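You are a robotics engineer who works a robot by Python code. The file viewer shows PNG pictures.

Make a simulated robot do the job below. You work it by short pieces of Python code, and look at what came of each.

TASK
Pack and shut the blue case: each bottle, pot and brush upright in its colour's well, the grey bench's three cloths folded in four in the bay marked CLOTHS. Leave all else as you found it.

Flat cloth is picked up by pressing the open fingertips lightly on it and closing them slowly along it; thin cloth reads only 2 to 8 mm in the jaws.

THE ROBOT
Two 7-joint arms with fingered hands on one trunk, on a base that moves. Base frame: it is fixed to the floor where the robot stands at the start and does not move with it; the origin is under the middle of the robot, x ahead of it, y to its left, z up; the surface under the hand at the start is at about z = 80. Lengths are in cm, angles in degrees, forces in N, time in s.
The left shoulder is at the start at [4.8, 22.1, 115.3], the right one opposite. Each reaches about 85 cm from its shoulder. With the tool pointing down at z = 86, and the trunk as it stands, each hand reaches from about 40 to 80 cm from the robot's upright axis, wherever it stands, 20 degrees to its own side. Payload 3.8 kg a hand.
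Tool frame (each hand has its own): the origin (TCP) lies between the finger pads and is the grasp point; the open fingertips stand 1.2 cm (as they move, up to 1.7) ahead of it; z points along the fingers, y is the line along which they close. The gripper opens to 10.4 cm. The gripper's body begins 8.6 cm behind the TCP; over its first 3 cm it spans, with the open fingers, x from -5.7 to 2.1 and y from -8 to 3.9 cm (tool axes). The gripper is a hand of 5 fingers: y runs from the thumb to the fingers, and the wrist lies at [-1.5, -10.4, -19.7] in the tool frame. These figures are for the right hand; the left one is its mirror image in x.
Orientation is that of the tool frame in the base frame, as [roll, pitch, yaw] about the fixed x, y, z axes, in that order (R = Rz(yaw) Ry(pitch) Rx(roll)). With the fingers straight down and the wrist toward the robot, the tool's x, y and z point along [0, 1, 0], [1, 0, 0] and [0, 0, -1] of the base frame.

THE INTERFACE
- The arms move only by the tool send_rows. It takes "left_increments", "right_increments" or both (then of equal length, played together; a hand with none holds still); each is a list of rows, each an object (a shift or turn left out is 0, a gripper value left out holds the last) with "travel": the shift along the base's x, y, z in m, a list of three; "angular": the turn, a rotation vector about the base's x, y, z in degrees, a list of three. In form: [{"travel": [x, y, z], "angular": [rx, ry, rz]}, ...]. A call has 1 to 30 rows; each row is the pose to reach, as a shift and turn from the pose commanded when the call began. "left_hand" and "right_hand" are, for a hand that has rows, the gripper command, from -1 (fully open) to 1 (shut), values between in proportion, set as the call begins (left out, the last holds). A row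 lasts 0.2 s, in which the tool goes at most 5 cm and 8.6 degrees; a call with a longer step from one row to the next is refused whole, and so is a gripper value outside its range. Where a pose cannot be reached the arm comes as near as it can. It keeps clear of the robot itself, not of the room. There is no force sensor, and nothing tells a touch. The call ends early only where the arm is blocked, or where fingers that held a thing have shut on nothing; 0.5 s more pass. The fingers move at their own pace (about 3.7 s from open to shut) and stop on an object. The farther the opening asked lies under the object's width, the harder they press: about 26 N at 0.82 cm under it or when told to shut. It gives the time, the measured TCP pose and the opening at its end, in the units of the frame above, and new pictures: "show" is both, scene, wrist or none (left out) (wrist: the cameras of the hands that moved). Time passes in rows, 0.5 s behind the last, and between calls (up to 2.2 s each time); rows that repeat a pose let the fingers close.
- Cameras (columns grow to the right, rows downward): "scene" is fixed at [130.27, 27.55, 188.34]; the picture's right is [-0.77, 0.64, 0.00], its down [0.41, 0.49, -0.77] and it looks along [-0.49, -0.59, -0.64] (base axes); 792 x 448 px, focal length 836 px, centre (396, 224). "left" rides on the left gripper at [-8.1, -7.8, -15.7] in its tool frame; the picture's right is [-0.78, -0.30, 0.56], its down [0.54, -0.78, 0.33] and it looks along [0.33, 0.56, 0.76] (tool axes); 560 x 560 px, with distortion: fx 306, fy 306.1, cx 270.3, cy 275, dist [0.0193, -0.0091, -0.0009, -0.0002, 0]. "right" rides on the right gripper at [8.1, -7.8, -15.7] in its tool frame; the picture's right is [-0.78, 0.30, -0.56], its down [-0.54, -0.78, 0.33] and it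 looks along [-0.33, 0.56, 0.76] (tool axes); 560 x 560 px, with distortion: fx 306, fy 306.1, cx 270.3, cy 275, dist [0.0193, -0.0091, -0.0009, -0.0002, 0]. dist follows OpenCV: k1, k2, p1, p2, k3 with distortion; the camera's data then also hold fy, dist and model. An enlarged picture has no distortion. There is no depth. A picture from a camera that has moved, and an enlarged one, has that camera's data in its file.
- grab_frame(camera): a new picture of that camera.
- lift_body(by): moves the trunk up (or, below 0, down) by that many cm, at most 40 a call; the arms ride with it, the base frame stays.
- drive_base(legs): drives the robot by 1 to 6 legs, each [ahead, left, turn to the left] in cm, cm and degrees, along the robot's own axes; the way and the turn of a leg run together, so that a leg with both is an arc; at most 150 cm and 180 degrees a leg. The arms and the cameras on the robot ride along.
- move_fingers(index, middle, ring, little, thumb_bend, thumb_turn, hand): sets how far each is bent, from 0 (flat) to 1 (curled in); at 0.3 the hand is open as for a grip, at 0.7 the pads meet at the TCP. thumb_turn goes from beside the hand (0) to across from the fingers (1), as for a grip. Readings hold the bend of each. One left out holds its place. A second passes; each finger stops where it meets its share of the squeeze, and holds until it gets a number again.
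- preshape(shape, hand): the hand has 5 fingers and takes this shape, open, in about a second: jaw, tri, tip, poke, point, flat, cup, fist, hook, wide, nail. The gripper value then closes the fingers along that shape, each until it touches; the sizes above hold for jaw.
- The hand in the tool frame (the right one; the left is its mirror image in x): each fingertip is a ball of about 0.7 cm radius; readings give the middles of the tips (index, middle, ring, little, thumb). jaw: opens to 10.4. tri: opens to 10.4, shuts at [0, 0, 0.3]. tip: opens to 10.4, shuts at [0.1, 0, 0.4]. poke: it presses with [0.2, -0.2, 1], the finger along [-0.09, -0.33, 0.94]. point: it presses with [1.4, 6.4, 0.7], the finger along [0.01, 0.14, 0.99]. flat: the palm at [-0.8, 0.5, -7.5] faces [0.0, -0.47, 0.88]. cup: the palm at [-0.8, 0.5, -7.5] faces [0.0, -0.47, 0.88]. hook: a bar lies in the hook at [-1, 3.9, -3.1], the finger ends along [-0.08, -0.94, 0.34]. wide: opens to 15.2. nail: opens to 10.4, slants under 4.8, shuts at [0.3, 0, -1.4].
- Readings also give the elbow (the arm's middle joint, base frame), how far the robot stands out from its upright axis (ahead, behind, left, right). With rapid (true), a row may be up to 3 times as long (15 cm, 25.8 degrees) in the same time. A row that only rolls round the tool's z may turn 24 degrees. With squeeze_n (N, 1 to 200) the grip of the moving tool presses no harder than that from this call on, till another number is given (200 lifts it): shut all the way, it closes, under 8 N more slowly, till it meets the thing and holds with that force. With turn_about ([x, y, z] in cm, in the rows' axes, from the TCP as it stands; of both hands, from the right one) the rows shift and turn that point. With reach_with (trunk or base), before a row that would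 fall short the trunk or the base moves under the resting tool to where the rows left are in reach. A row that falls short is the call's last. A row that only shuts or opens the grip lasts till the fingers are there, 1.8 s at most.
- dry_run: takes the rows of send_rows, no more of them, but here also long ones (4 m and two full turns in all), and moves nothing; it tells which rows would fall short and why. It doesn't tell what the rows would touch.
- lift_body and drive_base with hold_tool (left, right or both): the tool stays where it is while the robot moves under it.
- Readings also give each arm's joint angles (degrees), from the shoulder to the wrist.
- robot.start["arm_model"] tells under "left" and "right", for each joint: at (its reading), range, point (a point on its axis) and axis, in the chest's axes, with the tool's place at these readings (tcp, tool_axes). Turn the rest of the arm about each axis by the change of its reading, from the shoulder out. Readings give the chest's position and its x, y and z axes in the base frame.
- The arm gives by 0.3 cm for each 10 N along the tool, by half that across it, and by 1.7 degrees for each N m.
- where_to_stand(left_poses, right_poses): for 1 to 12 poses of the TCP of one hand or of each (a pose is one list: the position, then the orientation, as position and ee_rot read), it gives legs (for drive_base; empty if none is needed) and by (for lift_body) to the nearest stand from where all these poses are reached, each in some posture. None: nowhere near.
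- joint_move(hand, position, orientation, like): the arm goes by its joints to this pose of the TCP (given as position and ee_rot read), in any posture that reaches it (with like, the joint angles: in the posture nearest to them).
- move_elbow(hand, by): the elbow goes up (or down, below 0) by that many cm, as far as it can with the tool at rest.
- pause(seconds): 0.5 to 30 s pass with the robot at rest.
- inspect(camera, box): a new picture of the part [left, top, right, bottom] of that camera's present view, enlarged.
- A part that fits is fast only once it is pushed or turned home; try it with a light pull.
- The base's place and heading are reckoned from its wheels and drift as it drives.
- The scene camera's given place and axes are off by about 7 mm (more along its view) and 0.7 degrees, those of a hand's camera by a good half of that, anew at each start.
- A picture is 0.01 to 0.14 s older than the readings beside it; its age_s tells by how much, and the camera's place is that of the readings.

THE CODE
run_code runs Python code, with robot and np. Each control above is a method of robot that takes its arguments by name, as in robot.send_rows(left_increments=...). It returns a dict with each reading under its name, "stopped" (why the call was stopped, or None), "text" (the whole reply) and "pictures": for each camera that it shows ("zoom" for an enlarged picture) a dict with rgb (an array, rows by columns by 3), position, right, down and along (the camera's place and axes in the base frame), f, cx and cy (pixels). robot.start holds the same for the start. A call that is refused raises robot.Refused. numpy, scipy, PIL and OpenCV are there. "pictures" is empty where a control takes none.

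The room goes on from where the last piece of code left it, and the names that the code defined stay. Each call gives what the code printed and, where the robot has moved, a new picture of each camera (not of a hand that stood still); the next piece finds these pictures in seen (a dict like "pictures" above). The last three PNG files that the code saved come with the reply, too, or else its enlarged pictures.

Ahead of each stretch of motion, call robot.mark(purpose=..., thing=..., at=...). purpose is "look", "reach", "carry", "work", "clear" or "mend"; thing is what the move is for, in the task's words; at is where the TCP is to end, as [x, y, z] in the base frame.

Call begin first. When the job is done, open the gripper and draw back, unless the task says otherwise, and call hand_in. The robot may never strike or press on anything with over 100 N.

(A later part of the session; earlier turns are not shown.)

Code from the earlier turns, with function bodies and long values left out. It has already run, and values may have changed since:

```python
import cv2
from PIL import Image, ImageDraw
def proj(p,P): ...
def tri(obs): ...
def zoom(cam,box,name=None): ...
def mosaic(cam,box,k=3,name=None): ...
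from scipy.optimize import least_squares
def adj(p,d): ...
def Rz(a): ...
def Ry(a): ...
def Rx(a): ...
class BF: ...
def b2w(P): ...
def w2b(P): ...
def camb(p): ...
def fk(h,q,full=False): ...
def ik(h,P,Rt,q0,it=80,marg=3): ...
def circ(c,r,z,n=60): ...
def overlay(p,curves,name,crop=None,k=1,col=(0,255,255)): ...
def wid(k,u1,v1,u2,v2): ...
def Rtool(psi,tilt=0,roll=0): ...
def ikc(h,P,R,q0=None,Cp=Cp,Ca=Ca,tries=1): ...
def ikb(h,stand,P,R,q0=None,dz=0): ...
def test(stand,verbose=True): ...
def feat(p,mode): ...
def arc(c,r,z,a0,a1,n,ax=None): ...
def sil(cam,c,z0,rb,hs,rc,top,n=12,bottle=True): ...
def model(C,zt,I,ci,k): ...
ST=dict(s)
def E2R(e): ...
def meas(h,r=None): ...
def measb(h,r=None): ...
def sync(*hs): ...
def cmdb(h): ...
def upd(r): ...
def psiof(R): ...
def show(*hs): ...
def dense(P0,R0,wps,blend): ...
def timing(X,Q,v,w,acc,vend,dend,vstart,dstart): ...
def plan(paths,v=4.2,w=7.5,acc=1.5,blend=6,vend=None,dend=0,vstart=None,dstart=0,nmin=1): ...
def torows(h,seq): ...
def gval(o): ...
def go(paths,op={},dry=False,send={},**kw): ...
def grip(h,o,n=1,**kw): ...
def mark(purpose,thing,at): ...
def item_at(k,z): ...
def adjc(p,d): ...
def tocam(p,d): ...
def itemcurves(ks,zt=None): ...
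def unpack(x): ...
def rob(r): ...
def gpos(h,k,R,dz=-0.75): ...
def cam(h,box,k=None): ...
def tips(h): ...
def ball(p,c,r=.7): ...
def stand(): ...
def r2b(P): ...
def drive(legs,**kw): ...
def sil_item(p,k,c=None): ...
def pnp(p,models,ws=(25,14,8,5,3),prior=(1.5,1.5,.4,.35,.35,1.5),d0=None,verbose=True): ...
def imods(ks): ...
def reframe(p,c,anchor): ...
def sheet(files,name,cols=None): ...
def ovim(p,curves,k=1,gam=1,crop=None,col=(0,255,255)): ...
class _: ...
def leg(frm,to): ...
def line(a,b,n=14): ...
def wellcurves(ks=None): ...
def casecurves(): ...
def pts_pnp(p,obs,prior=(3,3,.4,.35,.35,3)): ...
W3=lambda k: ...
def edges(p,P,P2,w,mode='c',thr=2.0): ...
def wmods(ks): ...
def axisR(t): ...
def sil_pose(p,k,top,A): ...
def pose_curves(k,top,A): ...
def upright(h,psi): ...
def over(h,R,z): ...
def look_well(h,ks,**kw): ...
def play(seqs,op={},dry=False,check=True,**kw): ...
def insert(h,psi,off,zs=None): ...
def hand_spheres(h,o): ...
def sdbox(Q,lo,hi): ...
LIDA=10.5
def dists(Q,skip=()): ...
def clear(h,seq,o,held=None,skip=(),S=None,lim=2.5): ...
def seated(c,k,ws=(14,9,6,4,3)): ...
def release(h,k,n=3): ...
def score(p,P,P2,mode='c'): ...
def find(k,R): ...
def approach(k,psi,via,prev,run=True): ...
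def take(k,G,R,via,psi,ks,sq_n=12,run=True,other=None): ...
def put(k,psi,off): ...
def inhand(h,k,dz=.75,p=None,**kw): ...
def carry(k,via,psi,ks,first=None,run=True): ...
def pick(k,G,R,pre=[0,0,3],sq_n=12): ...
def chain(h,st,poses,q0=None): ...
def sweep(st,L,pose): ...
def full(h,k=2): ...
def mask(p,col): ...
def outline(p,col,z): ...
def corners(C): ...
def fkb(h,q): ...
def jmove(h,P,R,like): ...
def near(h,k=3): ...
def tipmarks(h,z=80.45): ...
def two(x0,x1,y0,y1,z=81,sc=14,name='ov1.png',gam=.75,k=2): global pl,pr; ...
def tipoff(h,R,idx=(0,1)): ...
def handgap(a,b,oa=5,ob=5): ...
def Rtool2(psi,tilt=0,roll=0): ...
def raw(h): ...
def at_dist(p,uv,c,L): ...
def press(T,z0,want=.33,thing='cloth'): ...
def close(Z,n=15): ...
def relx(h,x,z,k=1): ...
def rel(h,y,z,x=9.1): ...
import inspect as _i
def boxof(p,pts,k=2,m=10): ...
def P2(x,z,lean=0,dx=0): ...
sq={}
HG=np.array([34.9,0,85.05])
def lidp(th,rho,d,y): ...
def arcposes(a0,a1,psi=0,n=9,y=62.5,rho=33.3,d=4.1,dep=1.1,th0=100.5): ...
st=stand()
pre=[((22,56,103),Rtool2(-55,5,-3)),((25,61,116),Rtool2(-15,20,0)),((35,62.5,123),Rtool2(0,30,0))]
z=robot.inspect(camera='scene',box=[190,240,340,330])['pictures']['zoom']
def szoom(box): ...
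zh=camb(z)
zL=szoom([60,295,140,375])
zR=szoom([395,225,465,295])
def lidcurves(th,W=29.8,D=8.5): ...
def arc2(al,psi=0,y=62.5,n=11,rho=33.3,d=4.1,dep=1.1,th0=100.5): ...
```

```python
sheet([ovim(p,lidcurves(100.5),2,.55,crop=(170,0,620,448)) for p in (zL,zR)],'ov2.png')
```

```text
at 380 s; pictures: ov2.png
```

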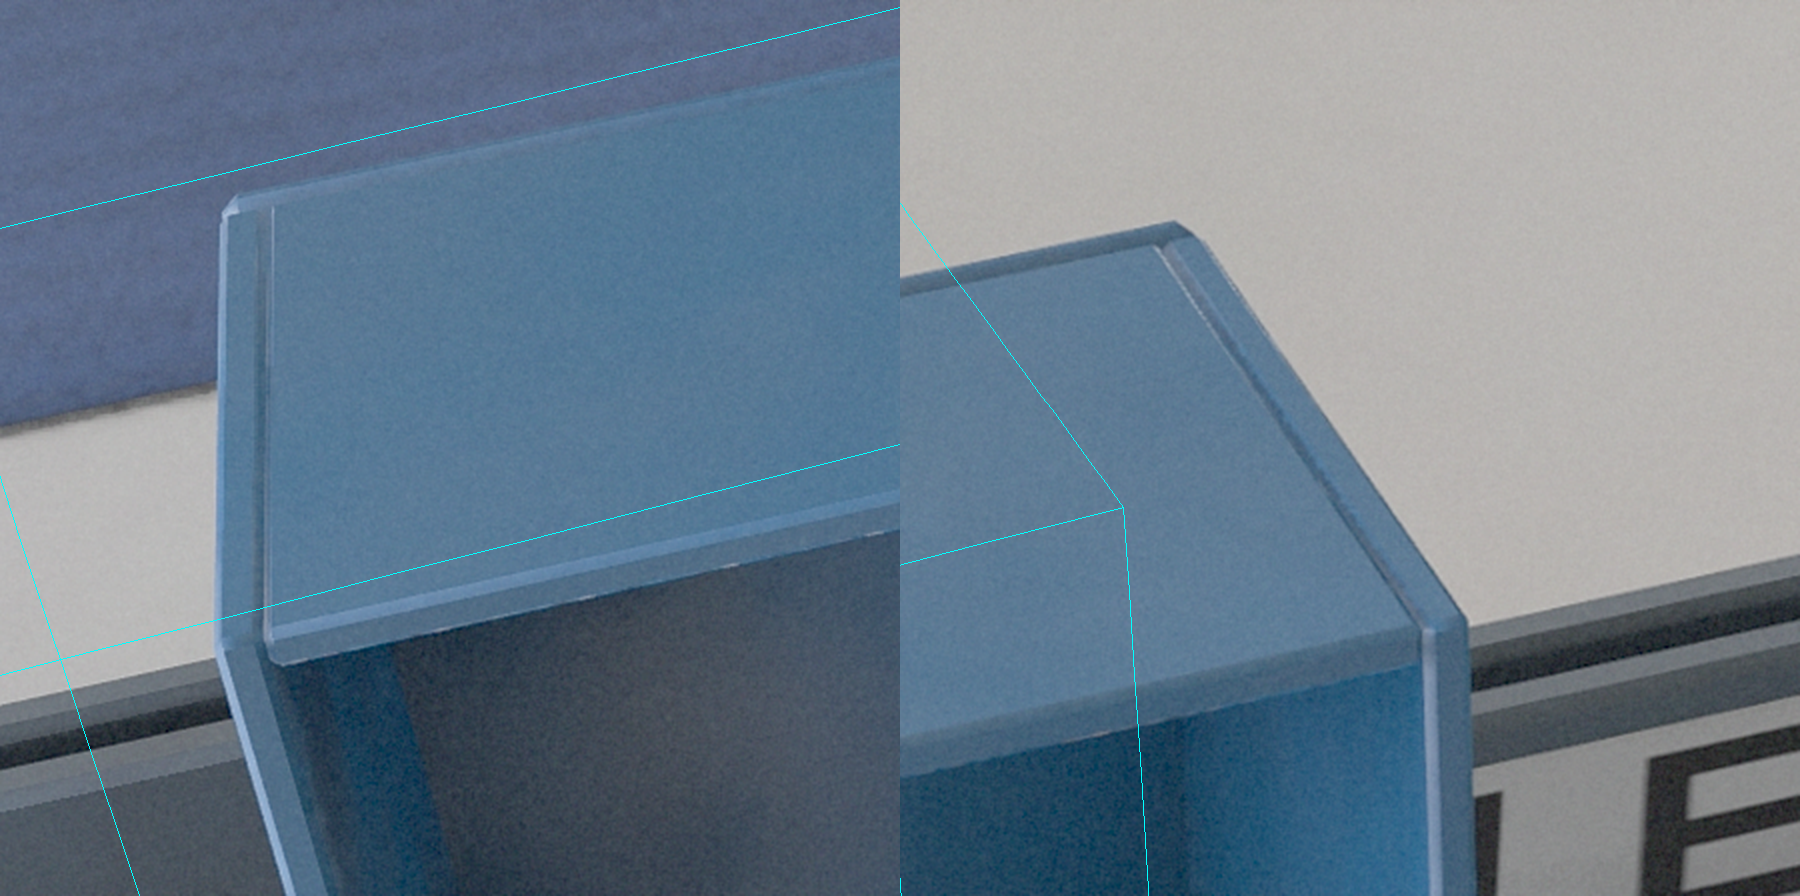

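```python
obs=[(zL,277.5,322.5,0,84.75),(zL,281,99,1,84.75),(zR,454,309,0,40.1),(zR,317.5,111,1,40.1)]
def Tm(x,P): return Rz(x[2])@(P-[40,62,0])+[40+x[0],62+x[1],x[3]]
def res(x): return np.r_[np.concatenate([proj(p,Tm(x,lidp(100.5,29.8,k*x[4],y))[None])[0]-[u,v] for p,u,v,k,y in obs]),x[3]*3]
x=least_squares(res,[0,-3,0,0,8.5]).x;print(x,res(x).round(1))
for u,v in ((151,324.5),(615,224)):
    s=least_squares(lambda w:proj(zh,Tm(x,lidp(100.5,29.8,w[0],w[1]))[None])[0]-[u,v],[4,62]).x;print('post d,y',s)
dd=s[0]
for u,v in ((264,184),(528,128.4)):
    print('bar rho,y',least_squares(lambda w:proj(zh,Tm(x,lidp(100.5,w[0],dd,w[1]))[None])[0]-[u,v],[33,62]).x)
print('dia',43/4161.3*np.linalg.norm(zh['position']-[45,62,117]))
Image.new('RGB',(8,8)).save('ov1.png')
```

```text
[-1.39 -2.7  -3.1  -0.19  8.42] [-2.1  0.3  2.4  0.9 -1.8  0.8  1.7 -2.  -0.6]
post d,y [ 3.68 68.35]
post d,y [ 3.71 56.44]
bar rho,y [33.17 65.  ]
bar rho,y [33.19 58.31]
dia 1.1019957939260188
at 380 s; pictures: ov1.png
```

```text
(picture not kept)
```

```python
RHO,DD=33.2,3.7
H0=lidp(100.5,RHO,DD,63.5);print(H0)
RG=Rtool2(0,28,0)
PG=H0+1.0*RG[:,2];PP=PG-6.5*RG[:,2]
RP=Rtool2(68,28,0)
sq=plan({'left':[((22.5,55,103),Rtool2(-68,4,-4)),((24,60,116),Rtool2(-25,18,0)),((34,63.2,124),Rtool2(-4,27,0)),(PP,RG)],
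         'right':[((11,46,100),Rtool2(85,8,-6)),((5,33,102),Rtool2(74,22,-2)),((4,28,101),RP)]},v=3.8,blend=5,vend=1.8,dend=4)
print(len(sq['left']));handgap(sq['right'],sq['left'],3,3)
for h in sq: print(h,chain(h,st,sq[h][::2]+sq[h][-1:]));clear(h,sq[h],3,lim=6)
print(robot.dry_run(**{h+'_increments':torows(h,q) for h,q in sq.items()})['text'][:200])
# where the right camera would see handle and seam
P0,R0=measb('right');p=full('right',1);P1,R1=sq['right'][-1];M=R1@R0.T
q=dict(p);q['position']=P1+M@(p['position']-P0)
for k in('right','down','along'): q[k]=M@p[k]
print(q['position'],proj(q,np.array([H0,lidp(50,RHO,DD,63),lidp(0,RHO,DD,63),[5.15,40.1,85],[34.9,40.1,85],[5.15,84.75,85],[20,50,85]])).round())
Image.new('RGB',(8,8)).save('ov1.png')
```

```text
[ 44.59  63.5  117.02]
18
hand gap 2.6 (np.int64(12), np.int64(15))
left 0.0/j6:28 0.0/j6:34 0.0/j6:41 0.0/j6:48 0.0/j6:53 0.0/j4:53 0.0/j6:54 0.0/j6:58 0.0/j4:49 0.0/j4:44
clearance {'lid': (3.8, 17, 2)}
right 0.0/j2:33 0.0/j2:38 0.0/j2:47 0.0/j4:42 0.0/j4:32 0.0/j4:24 0.0/j4:18 0.0/j4:16 0.0/j4:14 0.0/j4:13
clearance {}
every row is in reach
left fingertips at the last pose, as now bent (base frame): [[97.8, -43.7, 122.5], [99.3, -44.2, 122.5], [102.7, -39.7, 126.4], [103.9, -39.6, 126.9], [99.9, -40.2, 120.5]]
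right
[ -9.26  18.12 111.14] [[417. 179.]
 [315. 108.]
 [142. 187.]
 [159. 331.]
 [322. 362.]
 [148. 157.]
 [242. 298.]]
at 380 s; pictures: scene, ov1.png
```

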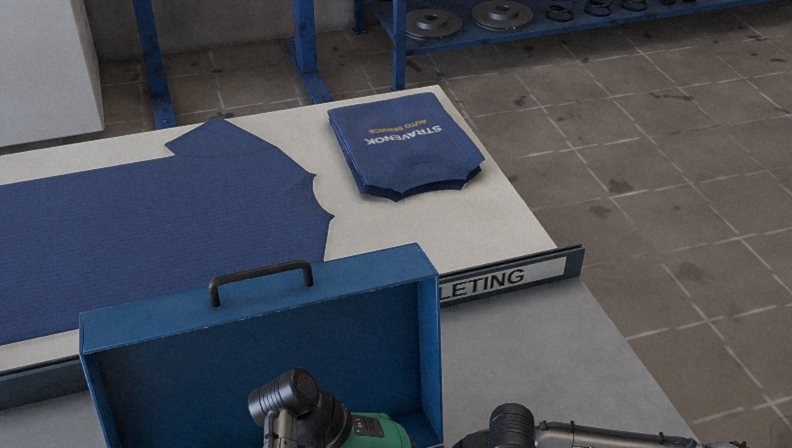

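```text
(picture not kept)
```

```python
mark('reach','lid of the blue case',PG)
play(sq);show('left','right')
def barcurves(th,rho=RHO,d=DD):
    return [np.array([lidp(th,r,d,y) for r,y in ((29.8,56.4),(rho,56.4),(rho,62),(rho,68.4),(29.8,68.4))])]
pl,pr=full('left',2),full('right',2)
sheet([ovim(p,lidcurves(100.5)+barcurves(100.5)+casecurves(),.8,.65) for p in (pl,pr)],'ov2.png')
```

```text
t=383.9 left b=[ 41.99  63.6  121.89] psi=-0.1 z=[ 0.47 -0.   -0.88] err=[ 0.1  -0.02  0.01] open=2.96 q=[109.2, 28.4, -72.8, 44.2, 62.5, -50.3, 18.7] elbow=[ -6.57  70.49 121.98]
t=383.9 right b=[  4.01  28.08 100.98] psi=67.9 z=[ 0.18  0.44 -0.88] err=[ 0.07 -0.04 -0.02] open=3.04 q=[79.9, 78.7, -75.7, 129.8, 118.7, -29.9, -37.0] elbow=[-24.72 -13.1  113.7 ]
at 384 s; pictures: scene, right, left, ov2.png
```

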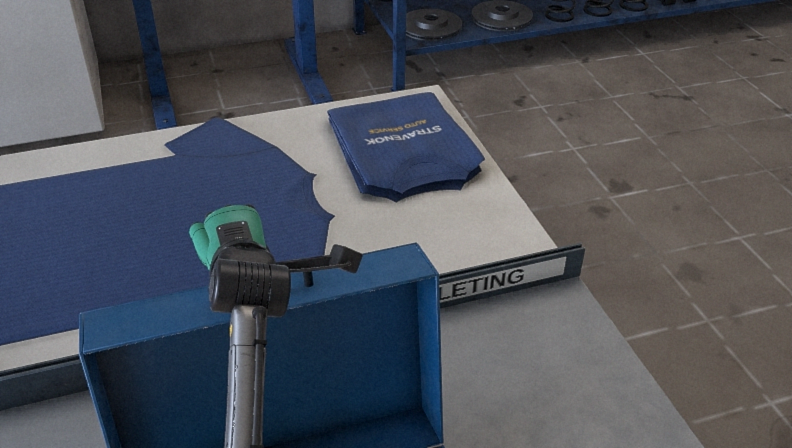

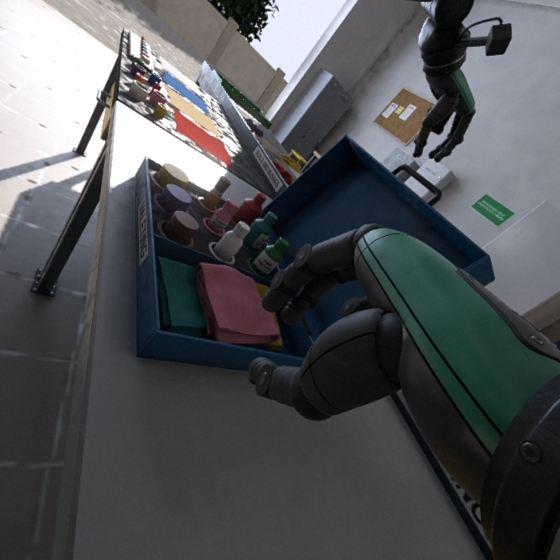

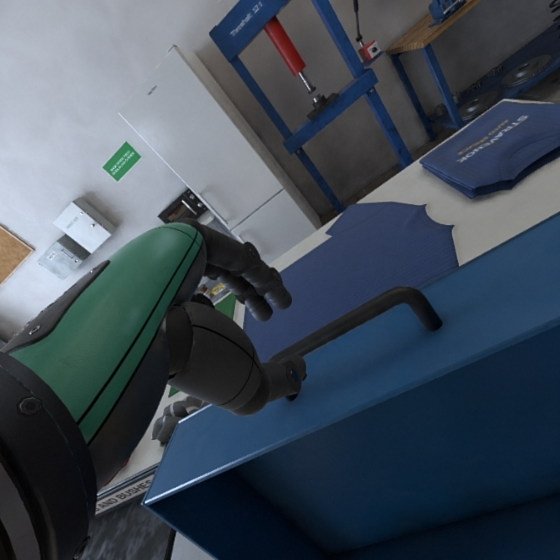

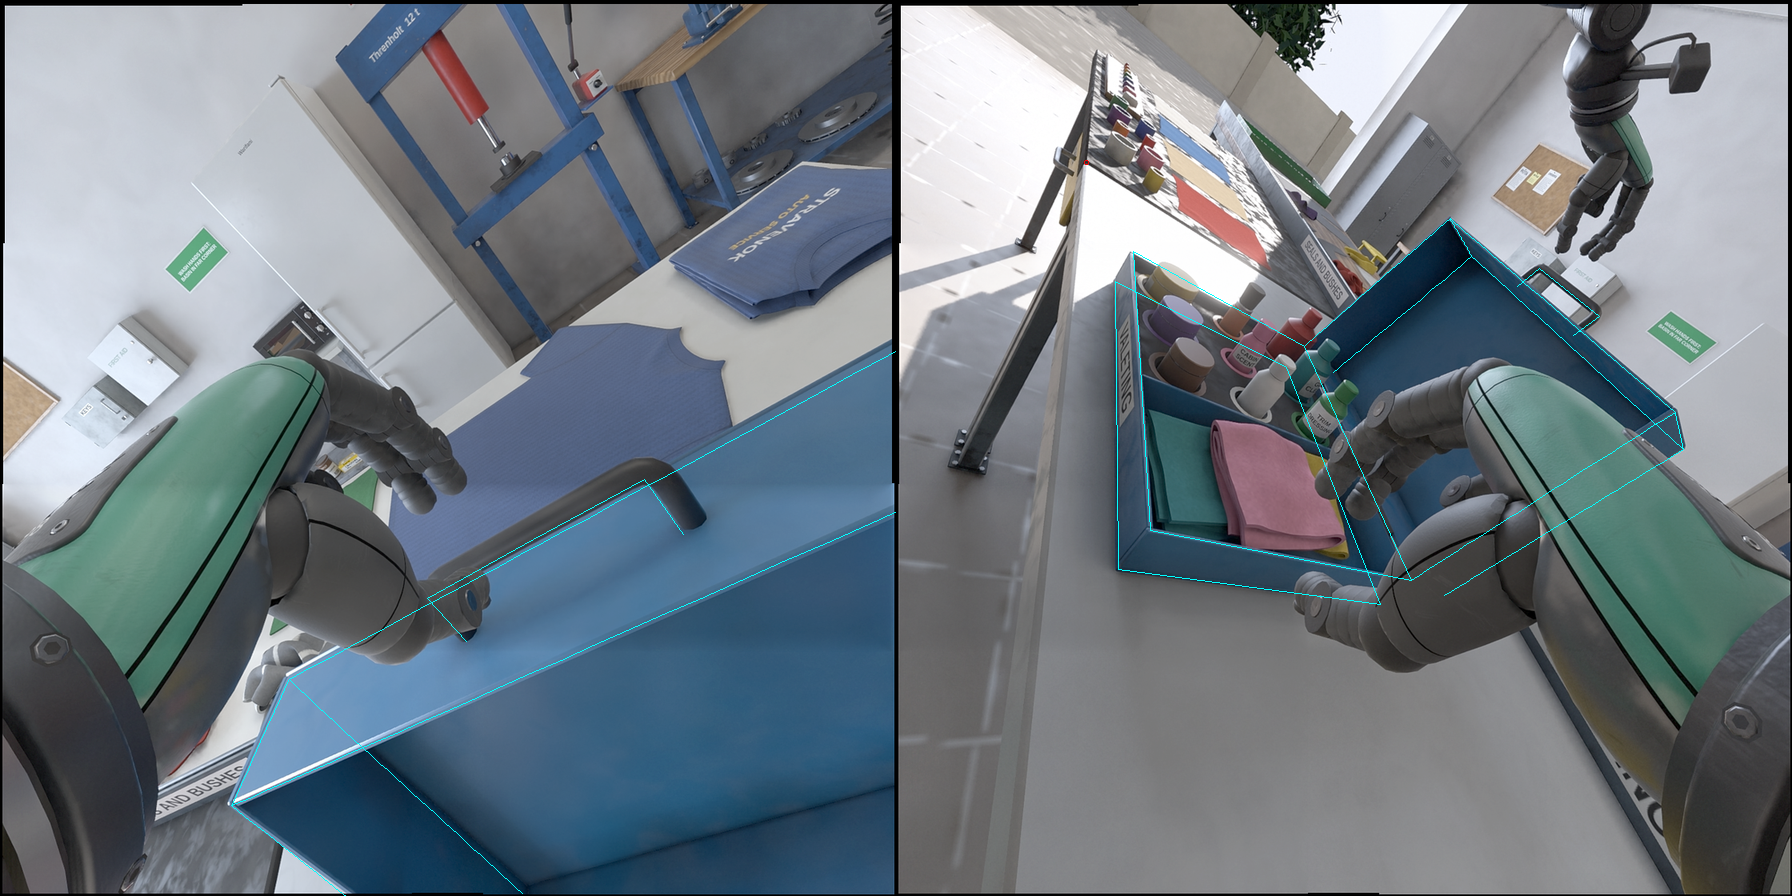

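```python
za=cam('left',[250,260,470,420],4);zb=cam('right',[380,110,480,230],6)
tp=tips('left')[[0,1,4]];print(tp)
sheet([ovim(za,barcurves(100.5)+lidcurves(100.5)[:1]+[[t] for t in tp],1.1,.55),ovim(zb,barcurves(100.5)+lidcurves(100.5)[:1]+[[t] for t in tp],1.2,.6)],'ov2.png')
zc=cam('right',[120,140,320,380],5);ovim(zc,[],1,.55).save('ov3.png')
```

```text
[[ 44.21  62.86 122.53]
 [ 44.13  64.44 122.54]
 [ 40.07  63.57 120.55]]
at 384 s; pictures: ov2.png, ov3.png
```

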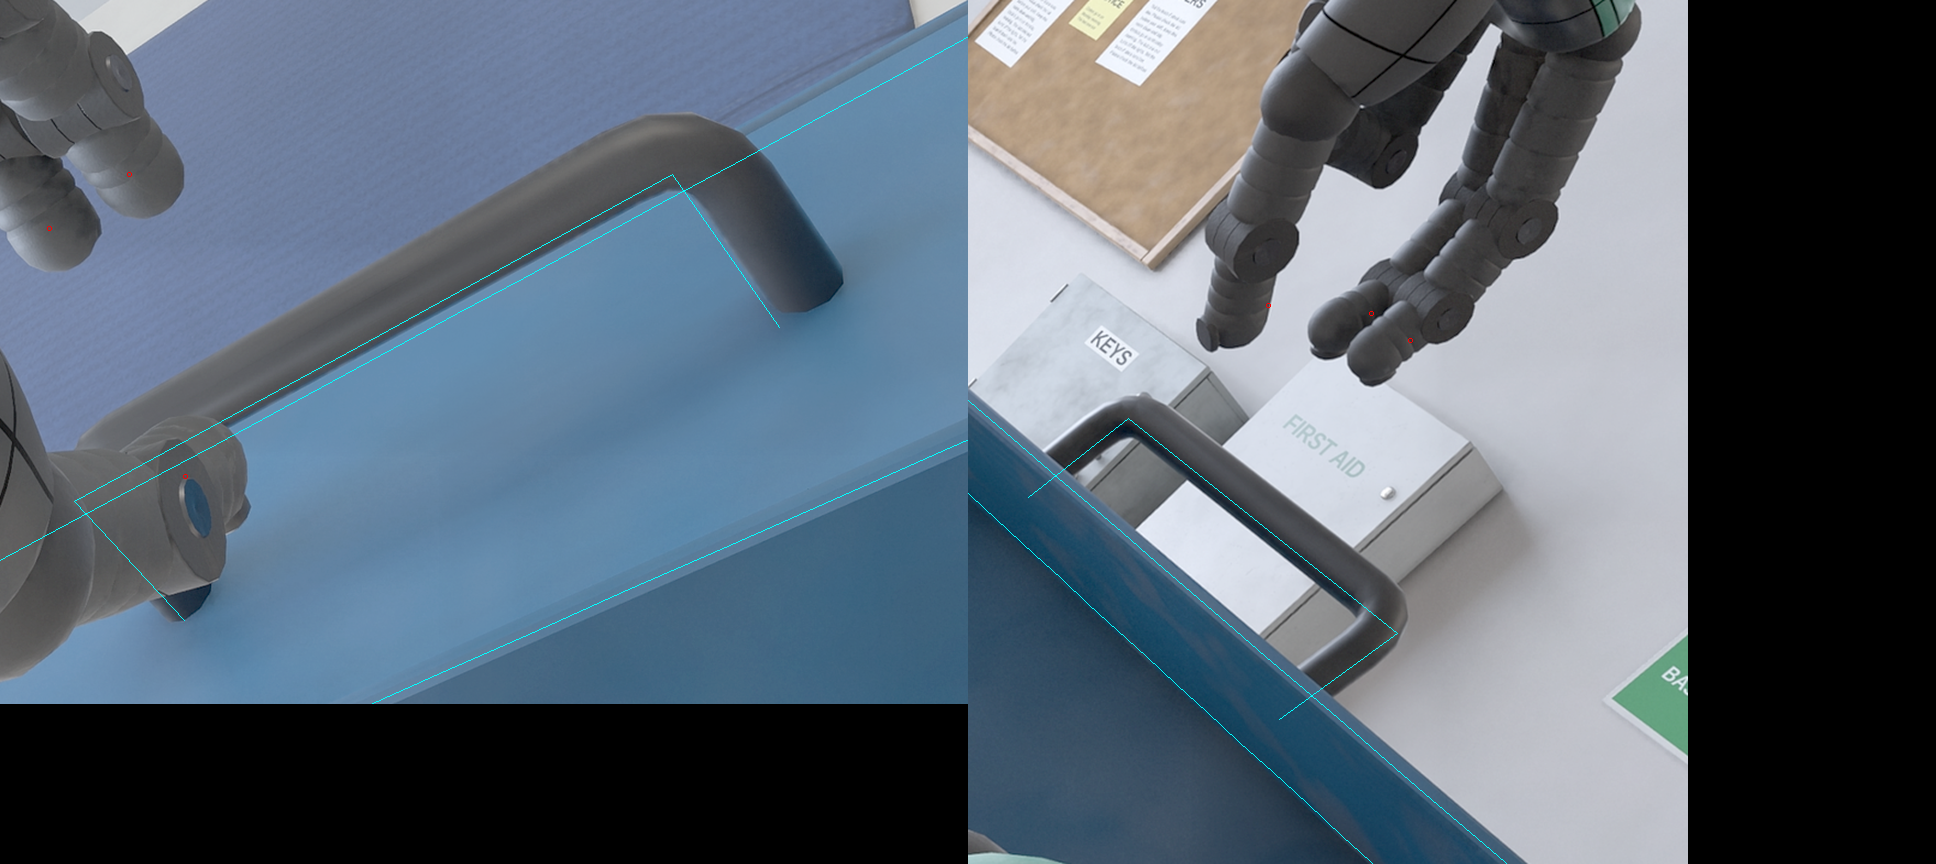

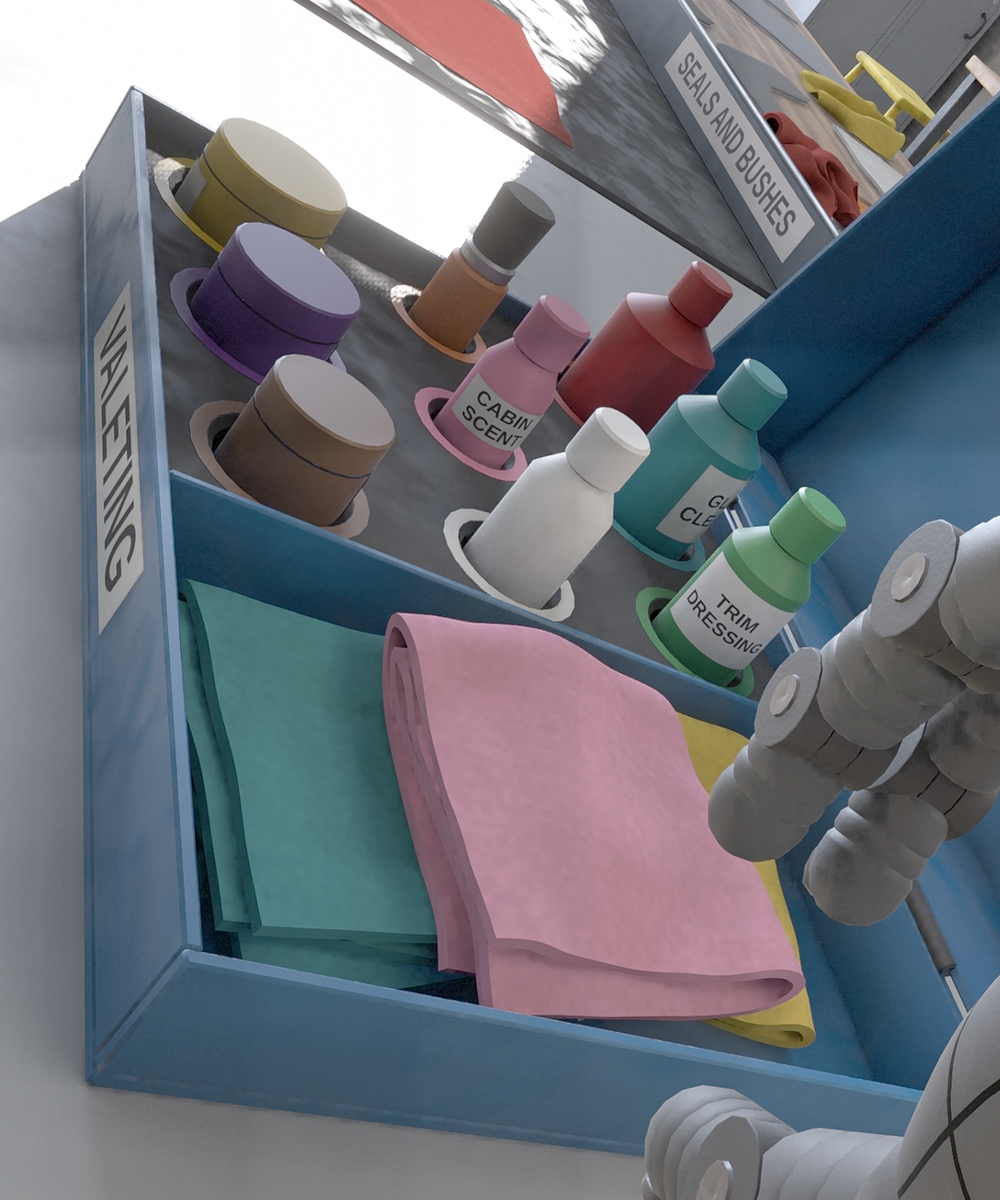

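```python
A=lambda u,v:np.array([u,v])/1.1;B=lambda u,v:np.array([u-968,v])/1.2
ca=np.mean(np.array([A(146,180),A(62,232),A(208,455)])-proj(za,tp),0)*.6;cb=np.mean(np.array([B(1374,355),B(1334,325),B(1238,322)])-proj(zb,tp),0);print(ca,cb)
def res(dl):
    f=lambda p,c,r,y:proj(p,(lidp(100.5,r,DD,y)+dl)[None])[0]+c
    r=[(f(za,ca,RHO,56.4)-A(682,125))/6,(f(za,ca,29.8,56.4)-A(808,283))/6,(f(za,ca,29.8,68.4)-A(183,597))/6,(f(zb,cb,RHO,68.4)-B(1135,402))/6,(f(zb,cb,RHO,56.4)-B(1410,625))/6]
    a,b=f(za,ca,RHO,58),f(za,ca,RHO,66);n=np.array([a[1]-b[1],b[0]-a[0]]);n/=np.linalg.norm(n)
    return np.r_[np.concatenate(r),n@(A(400,285)-a)/3]
dl=least_squares(res,[0,0,0]).x;print(dl,res(dl).round(1))
Image.new('RGB',(8,8)).save('ov1.png')
```

```text
[ 9.37 -2.29] [-28.88  11.98]
[-0.36 -0.51  1.09] [ 1.3 -0.4 -1.   0.2 -0.1 -0.4 -0.8  0.3 -0.3 -0.9 -0. ]
at 384 s; pictures: ov1.png
```

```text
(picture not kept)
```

```python
D0=np.array([-.3,-.5,1.0]);PG=H0+D0+.8*RG[:,2]
mark('reach','lid of the blue case',PG)
go({'left':[(PG,RG)]},v=1.6,vend=.8,dend=2)
show('left')
zb=cam('right',[385,135,465,215],8);I1=ovim(zb,[],1.2,.55)
if np.linalg.norm(measb('left')[0]-PG)<.35:
    grip('left',0,1,squeeze_n=12);show('left');print(ST['left_fingertips'])
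zb=cam('right',[385,135,465,215],8);za=cam('left',[220,260,360,400],5)
sheet([ovim(zb,[],1.2,.55),ovim(za,[],1.1,.55)],'ov2.png');I1.save('ov1.png')
```

```text
t=385.4 left b=[ 44.66  63.07 117.34] psi=-0.1 z=[ 0.47 -0.   -0.88] err=[ 0.06 -0.02  0.03] open=2.96 q=[105.5, 23.0, -72.1, 35.1, 62.3, -44.2, 15.3] elbow=[ -5.27  67.96 120.42]
t=388.2 left b=[ 44.73  63.1  117.16] psi=0.0 z=[ 0.47 -0.   -0.88] err=[ 0.07 -0.1  -0.15] open=0.0 q=[105.4, 23.3, -72.2, 35.7, 62.0, -44.3, 15.8] elbow=[ -5.32  68.07 120.3 ]
[[-0.9, 0.4, 0.27], [0.75, 0.17, 0.32], [2.53, -0.58, -6.49], [3.67, -0.63, -6.98], [-0.08, -0.81, 0.19]]
at 388 s; pictures: scene, left, ov2.png, ov1.png
```

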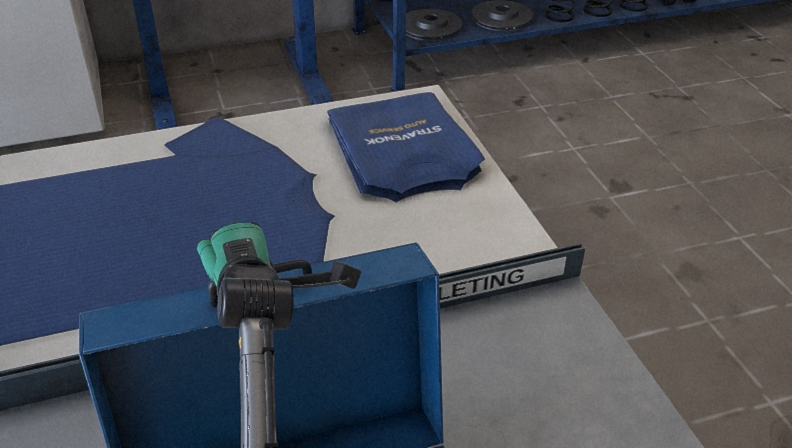

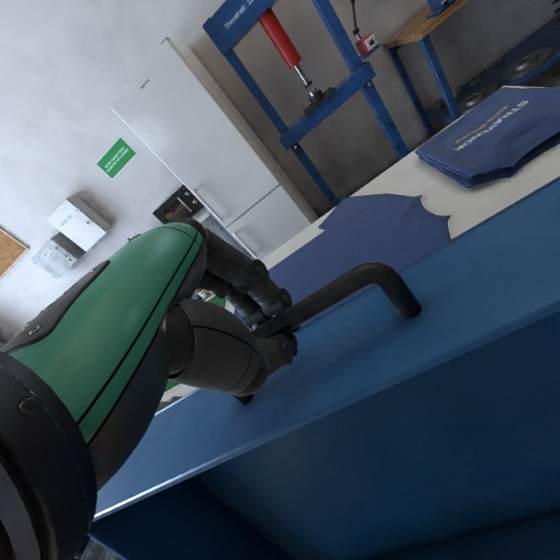

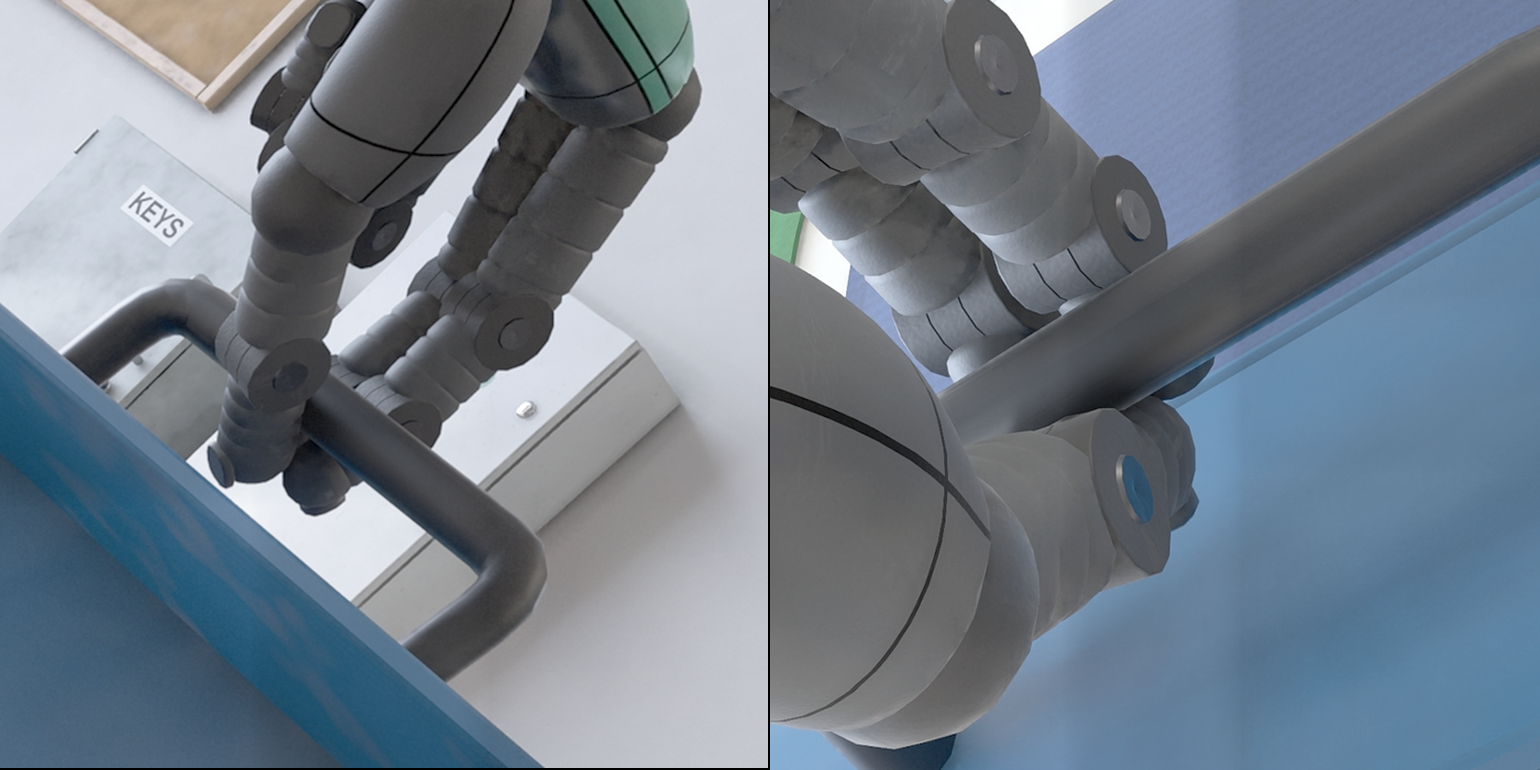

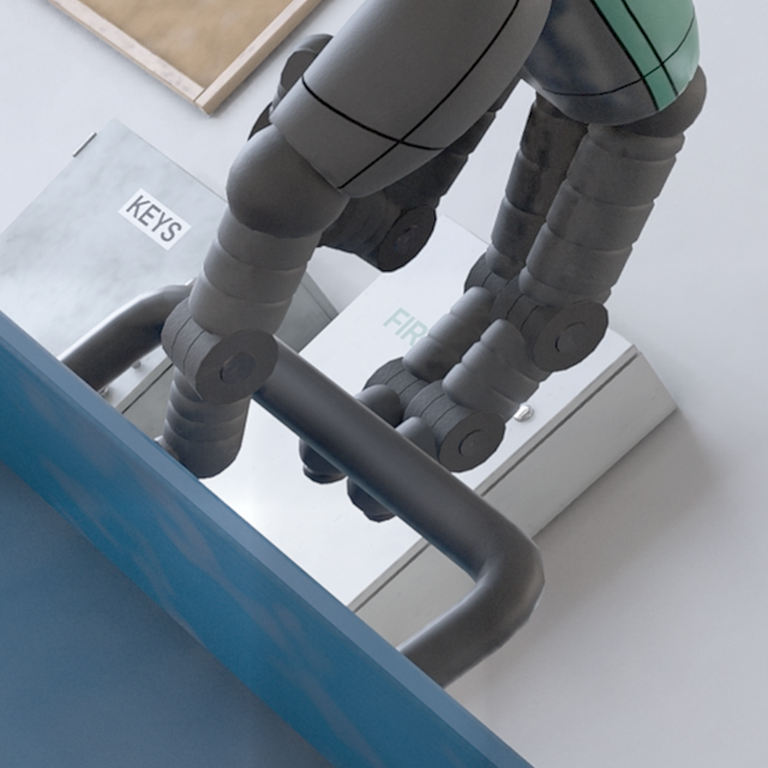

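```python
AL=([0,30,60,100.5],[8,2,21,62]);D1=np.array([0,-.5,.35])
from scipy.interpolate import PchipInterpolator as PC
fal=PC(*AL)
def lidpose(th):
    R=Rtool2(0,90-float(fal(max(th,0))),0);k=np.clip((th-45)/55.5,0,1)
    return lidp(th,RHO,DD,63.5)+D1+(D0-D1)*k+.8*R[:,2],R
w=np.r_[.25,.55,.8,np.ones(17),.85,.65,.45,.25];ths=100.5-np.cumsum(w)/w.sum()*(100.5-6)
sq={'left':[lidpose(t) for t in ths]}
print(chain('left',st,sq['left'][::2]+[lidpose(6),lidpose(0)]))
# hand against the moving lid, the case and the bench
LA=LIDA;m=[]
for t,(P,R) in zip(list(ths)+[0],sq['left']+[lidpose(0)]):
    S=hand_spheres('left',0);Q=P-(D1+(D0-D1)*np.clip((t-45)/55.5,0,1))+S[:,:3]@R.T
    u=np.array([-np.cos(np.radians(t)),0,np.sin(np.radians(t))]);n=np.array([u[2],0,-u[0]]);L=np.c_[(Q-HG)@n,Q[:,1],(Q-HG)@u]
    d=dists(Q);d.pop('lid')
    m.append((round(t),round(float((sdbox(L,[0,40,0],[8.5,84.8,29.8])-S[:,3]).min()),1),round(float((sdbox(Q,[.3,0,74],[65,124,80.05])-S[:,3]).min()),1),round(float(min((v-S[:,3]).min() for v in d.values())),1)))
print(m[::3],m[-1])
r=robot.dry_run(left_increments=torows('left',sq['left']+[lidpose(3),lidpose(0)]));print(r['text'][:400])
Image.new('RGB',(8,8)).save('ov1.png')
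```

```text
0.0/j4:42 0.0/j2:64 0.0/j4:53 0.0/j4:36 0.0/j4:23 0.0/j4:14 0.0/j4:9 0.0/j4:8 0.0/j4:9 0.0/j4:13 0.0/j4:18 0.0/j6:20 0.0/j6:19 0.0/j6:19
[(99, 1.3, 35.0, 26.2), (89, 1.3, 36.1, 25.1), (75, 1.3, 33.4, 24.0), (61, 1.3, 26.1, 21.6), (48, 1.3, 19.0, 17.3), (34, 1.2, 14.1, 14.8), (21, 1.3, 13.3, 10.9), (9, 1.4, 10.0, 6.5), (0, 1.4, 5.9, 2.9)] (0, 1.4, 5.9, 2.9)
every row is in reach
left fingertips at the last pose, as now bent (base frame): [[110.7, -4.5, 89.3], [112.3, -5.0, 89.0], [116.1, 0.8, 89.3], [117.4, 1.0, 89.4], [111.5, -4.5, 88.2]]
at 388 s; pictures: scene, ov1.png
```

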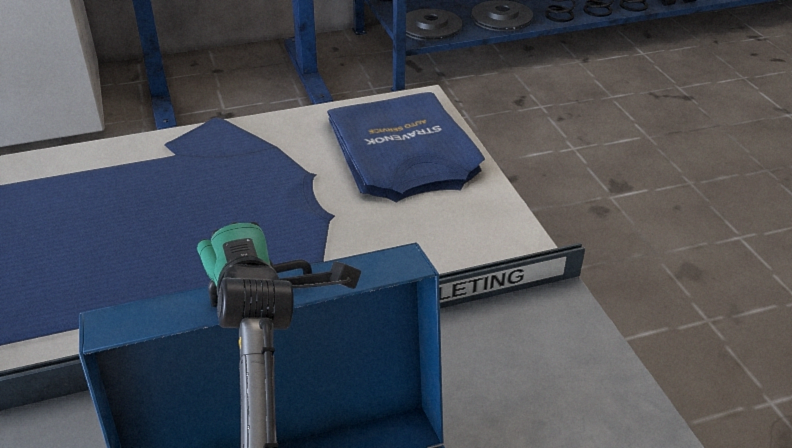

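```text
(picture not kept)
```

```python
mark('work','lid of the blue case',lidpose(0)[0])
b0=cam('right',[120,140,320,380],3)
play({'left':[lidpose(t) for t in (99.7,98,95.5,93)]});show('left');print(ST['left_fingertips'])
b1=cam('right',[120,140,320,380],3)
g=lambda p:cv2.cvtColor(p['rgb'],cv2.COLOR_RGB2GRAY).astype('f4')
print('case shift px',cv2.phaseCorrelate(g(b0)[380:680,20:200],g(b1)[380:680,20:200]))
ovim(full('right',2),lidcurves(93)+barcurves(93)+casecurves(),1,.65).save('ov1.png')
```

```text
t=389.4 left b=[ 40.63  63.04 118.1 ] psi=0.2 z=[ 0.6 -0.  -0.8] err=[ 0.01 -0.08 -0.18] open=0.0 q=[100.7, 40.7, -73.5, 68.0, 45.4, -43.4, 39.3] elbow=[ -8.92  76.04 117.82]
[[-0.9, 0.4, 0.27], [0.78, 0.17, 0.34], [2.56, -0.4, -6.46], [3.72, -0.46, -7.07], [-0.07, -0.71, 0.21]]
case shift px ((-0.00036136376948547877, 0.02650295168058392), 0.9421188043665003)
at 389 s; pictures: scene, left, ov1.png
```

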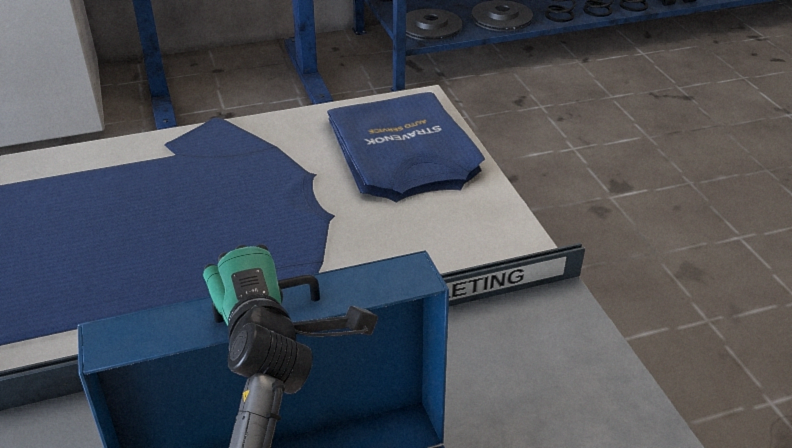

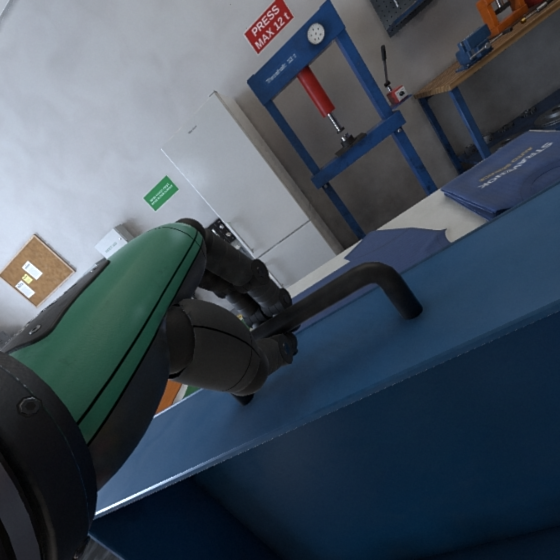

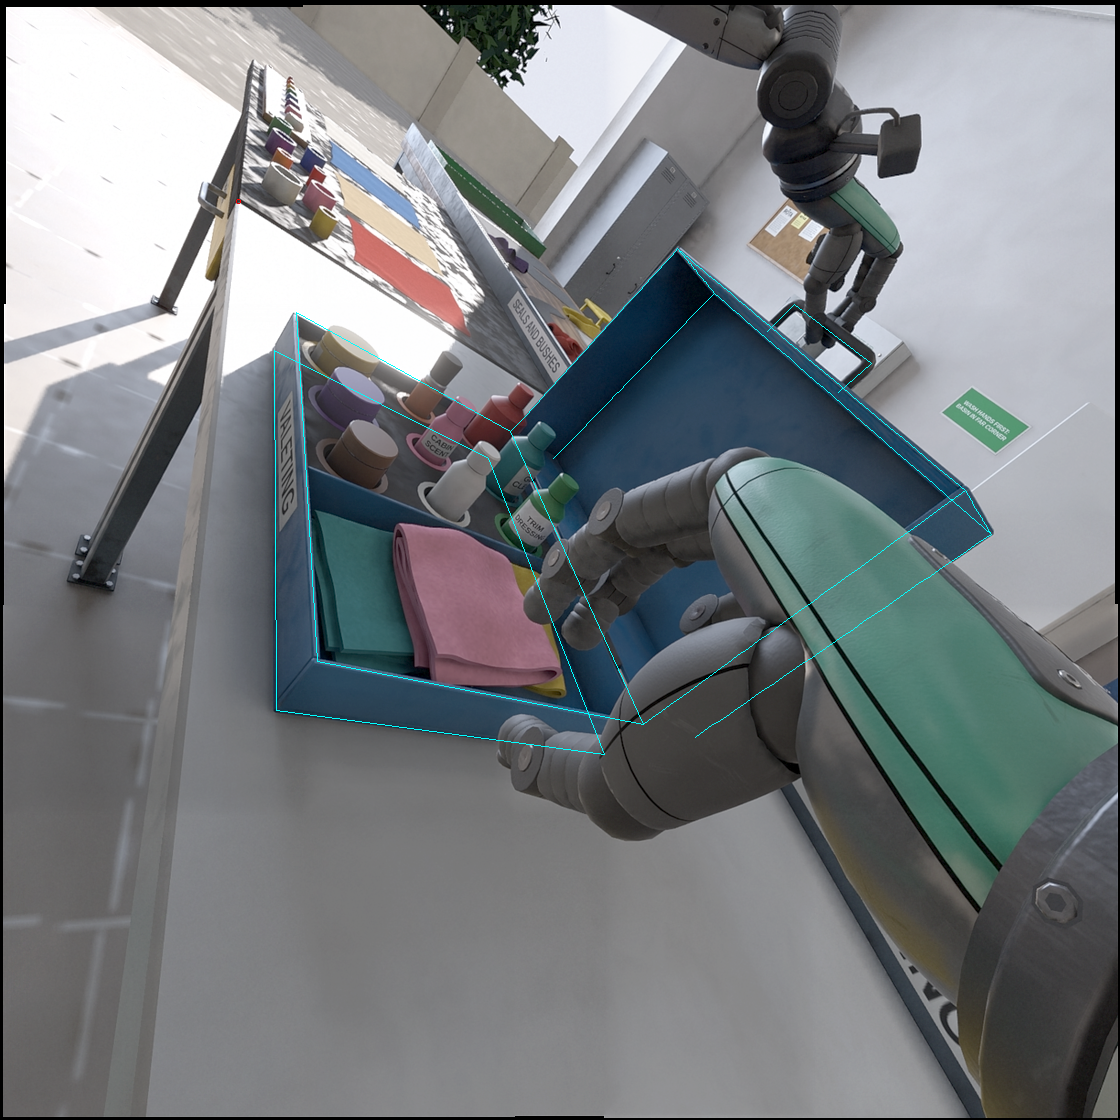

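```python
w=np.r_[.35,.7,np.ones(17),.85,.65,.45,.25];ths=93-np.cumsum(w)/w.sum()*(93-6)
play({'left':[lidpose(t) for t in ths]});show('left');print(ST['left_fingertips'])
b1=cam('right',[120,140,320,380],3)
print('case shift px',cv2.phaseCorrelate(g(b0)[560:680,20:200],g(b1)[560:680,20:200]))
ovim(cam('right',[60,100,400,400],3),lidcurves(6)+barcurves(6),1,.6).save('ov1.png')
```

```text
t=394.5 left b=[ 3.1  63.1  92.59] psi=2.4 z=[ 1.    0.   -0.09] err=[ 0.08 -0.07  0.11] open=0.0 q=[36.2, 74.2, -93.3, 121.2, -93.9, -95.3, 132.8] elbow=[-27.73  86.47 106.19]
[[-0.74, 0.31, 0.42], [0.8, 0.01, 0.22], [2.56, -0.4, -6.46], [3.72, -0.46, -7.07], [-0.01, -0.69, 0.24]]
case shift px ((1.470516001995449, -0.2264609183260049), 0.7737260482929371)
at 394 s; pictures: scene, left, ov1.png
```

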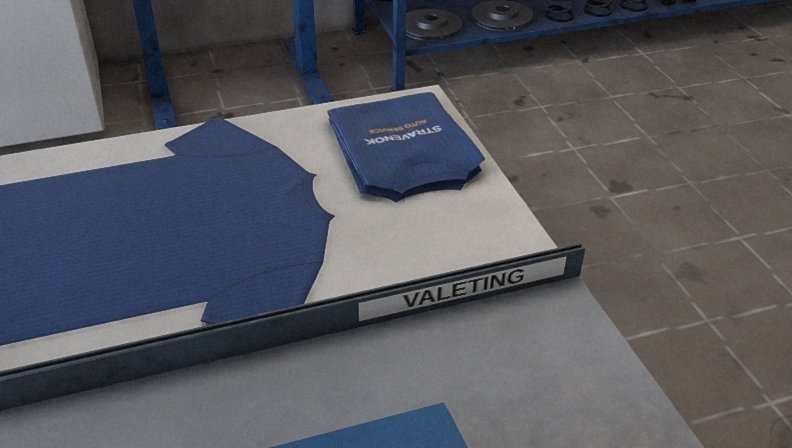

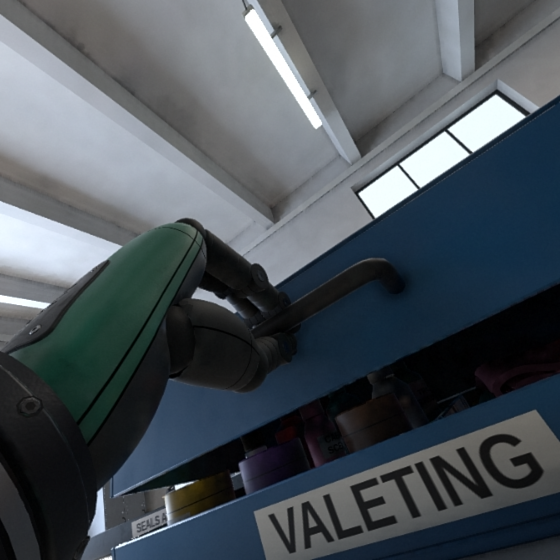

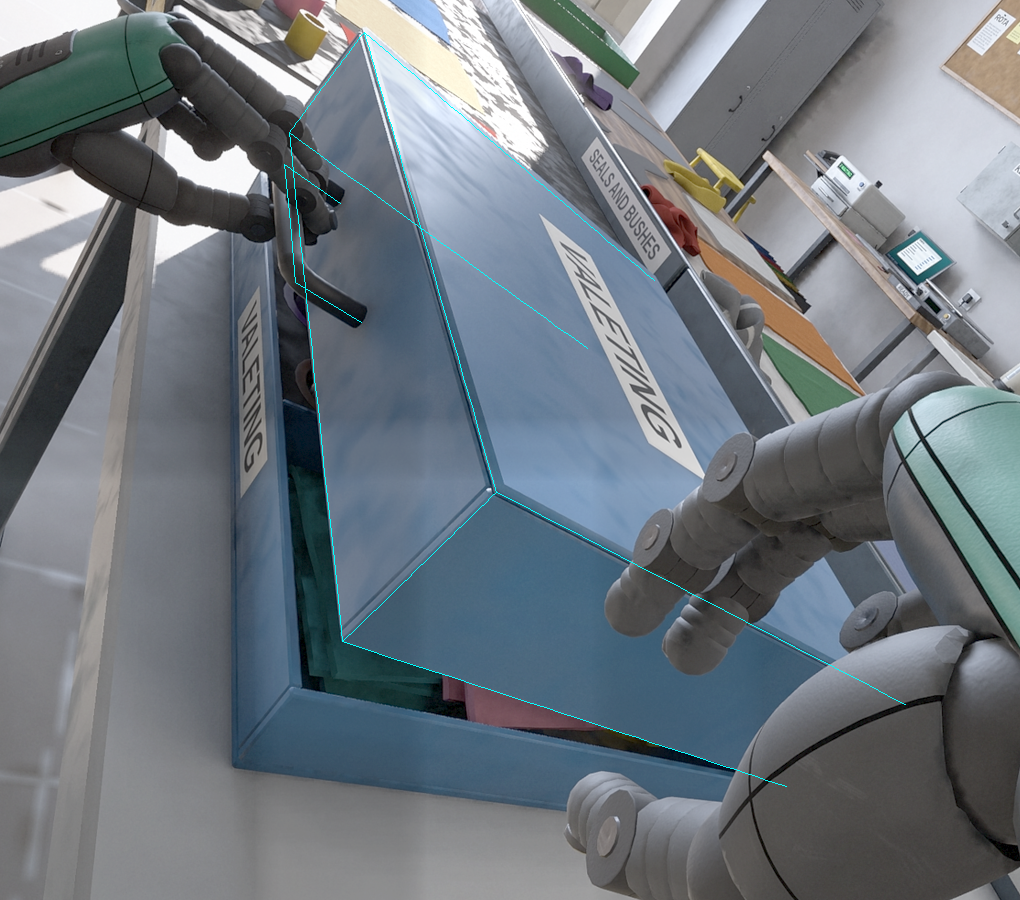

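```python
play({'left':[lidpose(t) for t in (5,3.6,2.3,1.2,.4,-.2,-.6)]});show('left');print(ST['left_fingertips'])
ovim(cam('right',[60,100,400,400],3),lidcurves(0),1,.6).save('ov1.png')
ovim(cam('left',[80,230,560,560],2),[],1.5,.6).save('ov2.png')
```

```text
t=396.2 left b=[ 2.48 63.12 89.1 ] psi=1.5 z=[ 0.99 -0.   -0.14] err=[ 0.1  -0.06  0.46] open=0.0 q=[33.9, 71.3, -94.1, 116.9, -93.7, -95.8, 134.3] elbow=[-27.65  85.87 104.8 ]
[[-1.01, 0.53, 0.42], [0.79, 0.1, 0.3], [2.56, -0.4, -6.46], [3.72, -0.46, -7.07], [-0.16, -0.59, 0.18]]
at 396 s; pictures: scene, left, ov1.png, ov2.png
```

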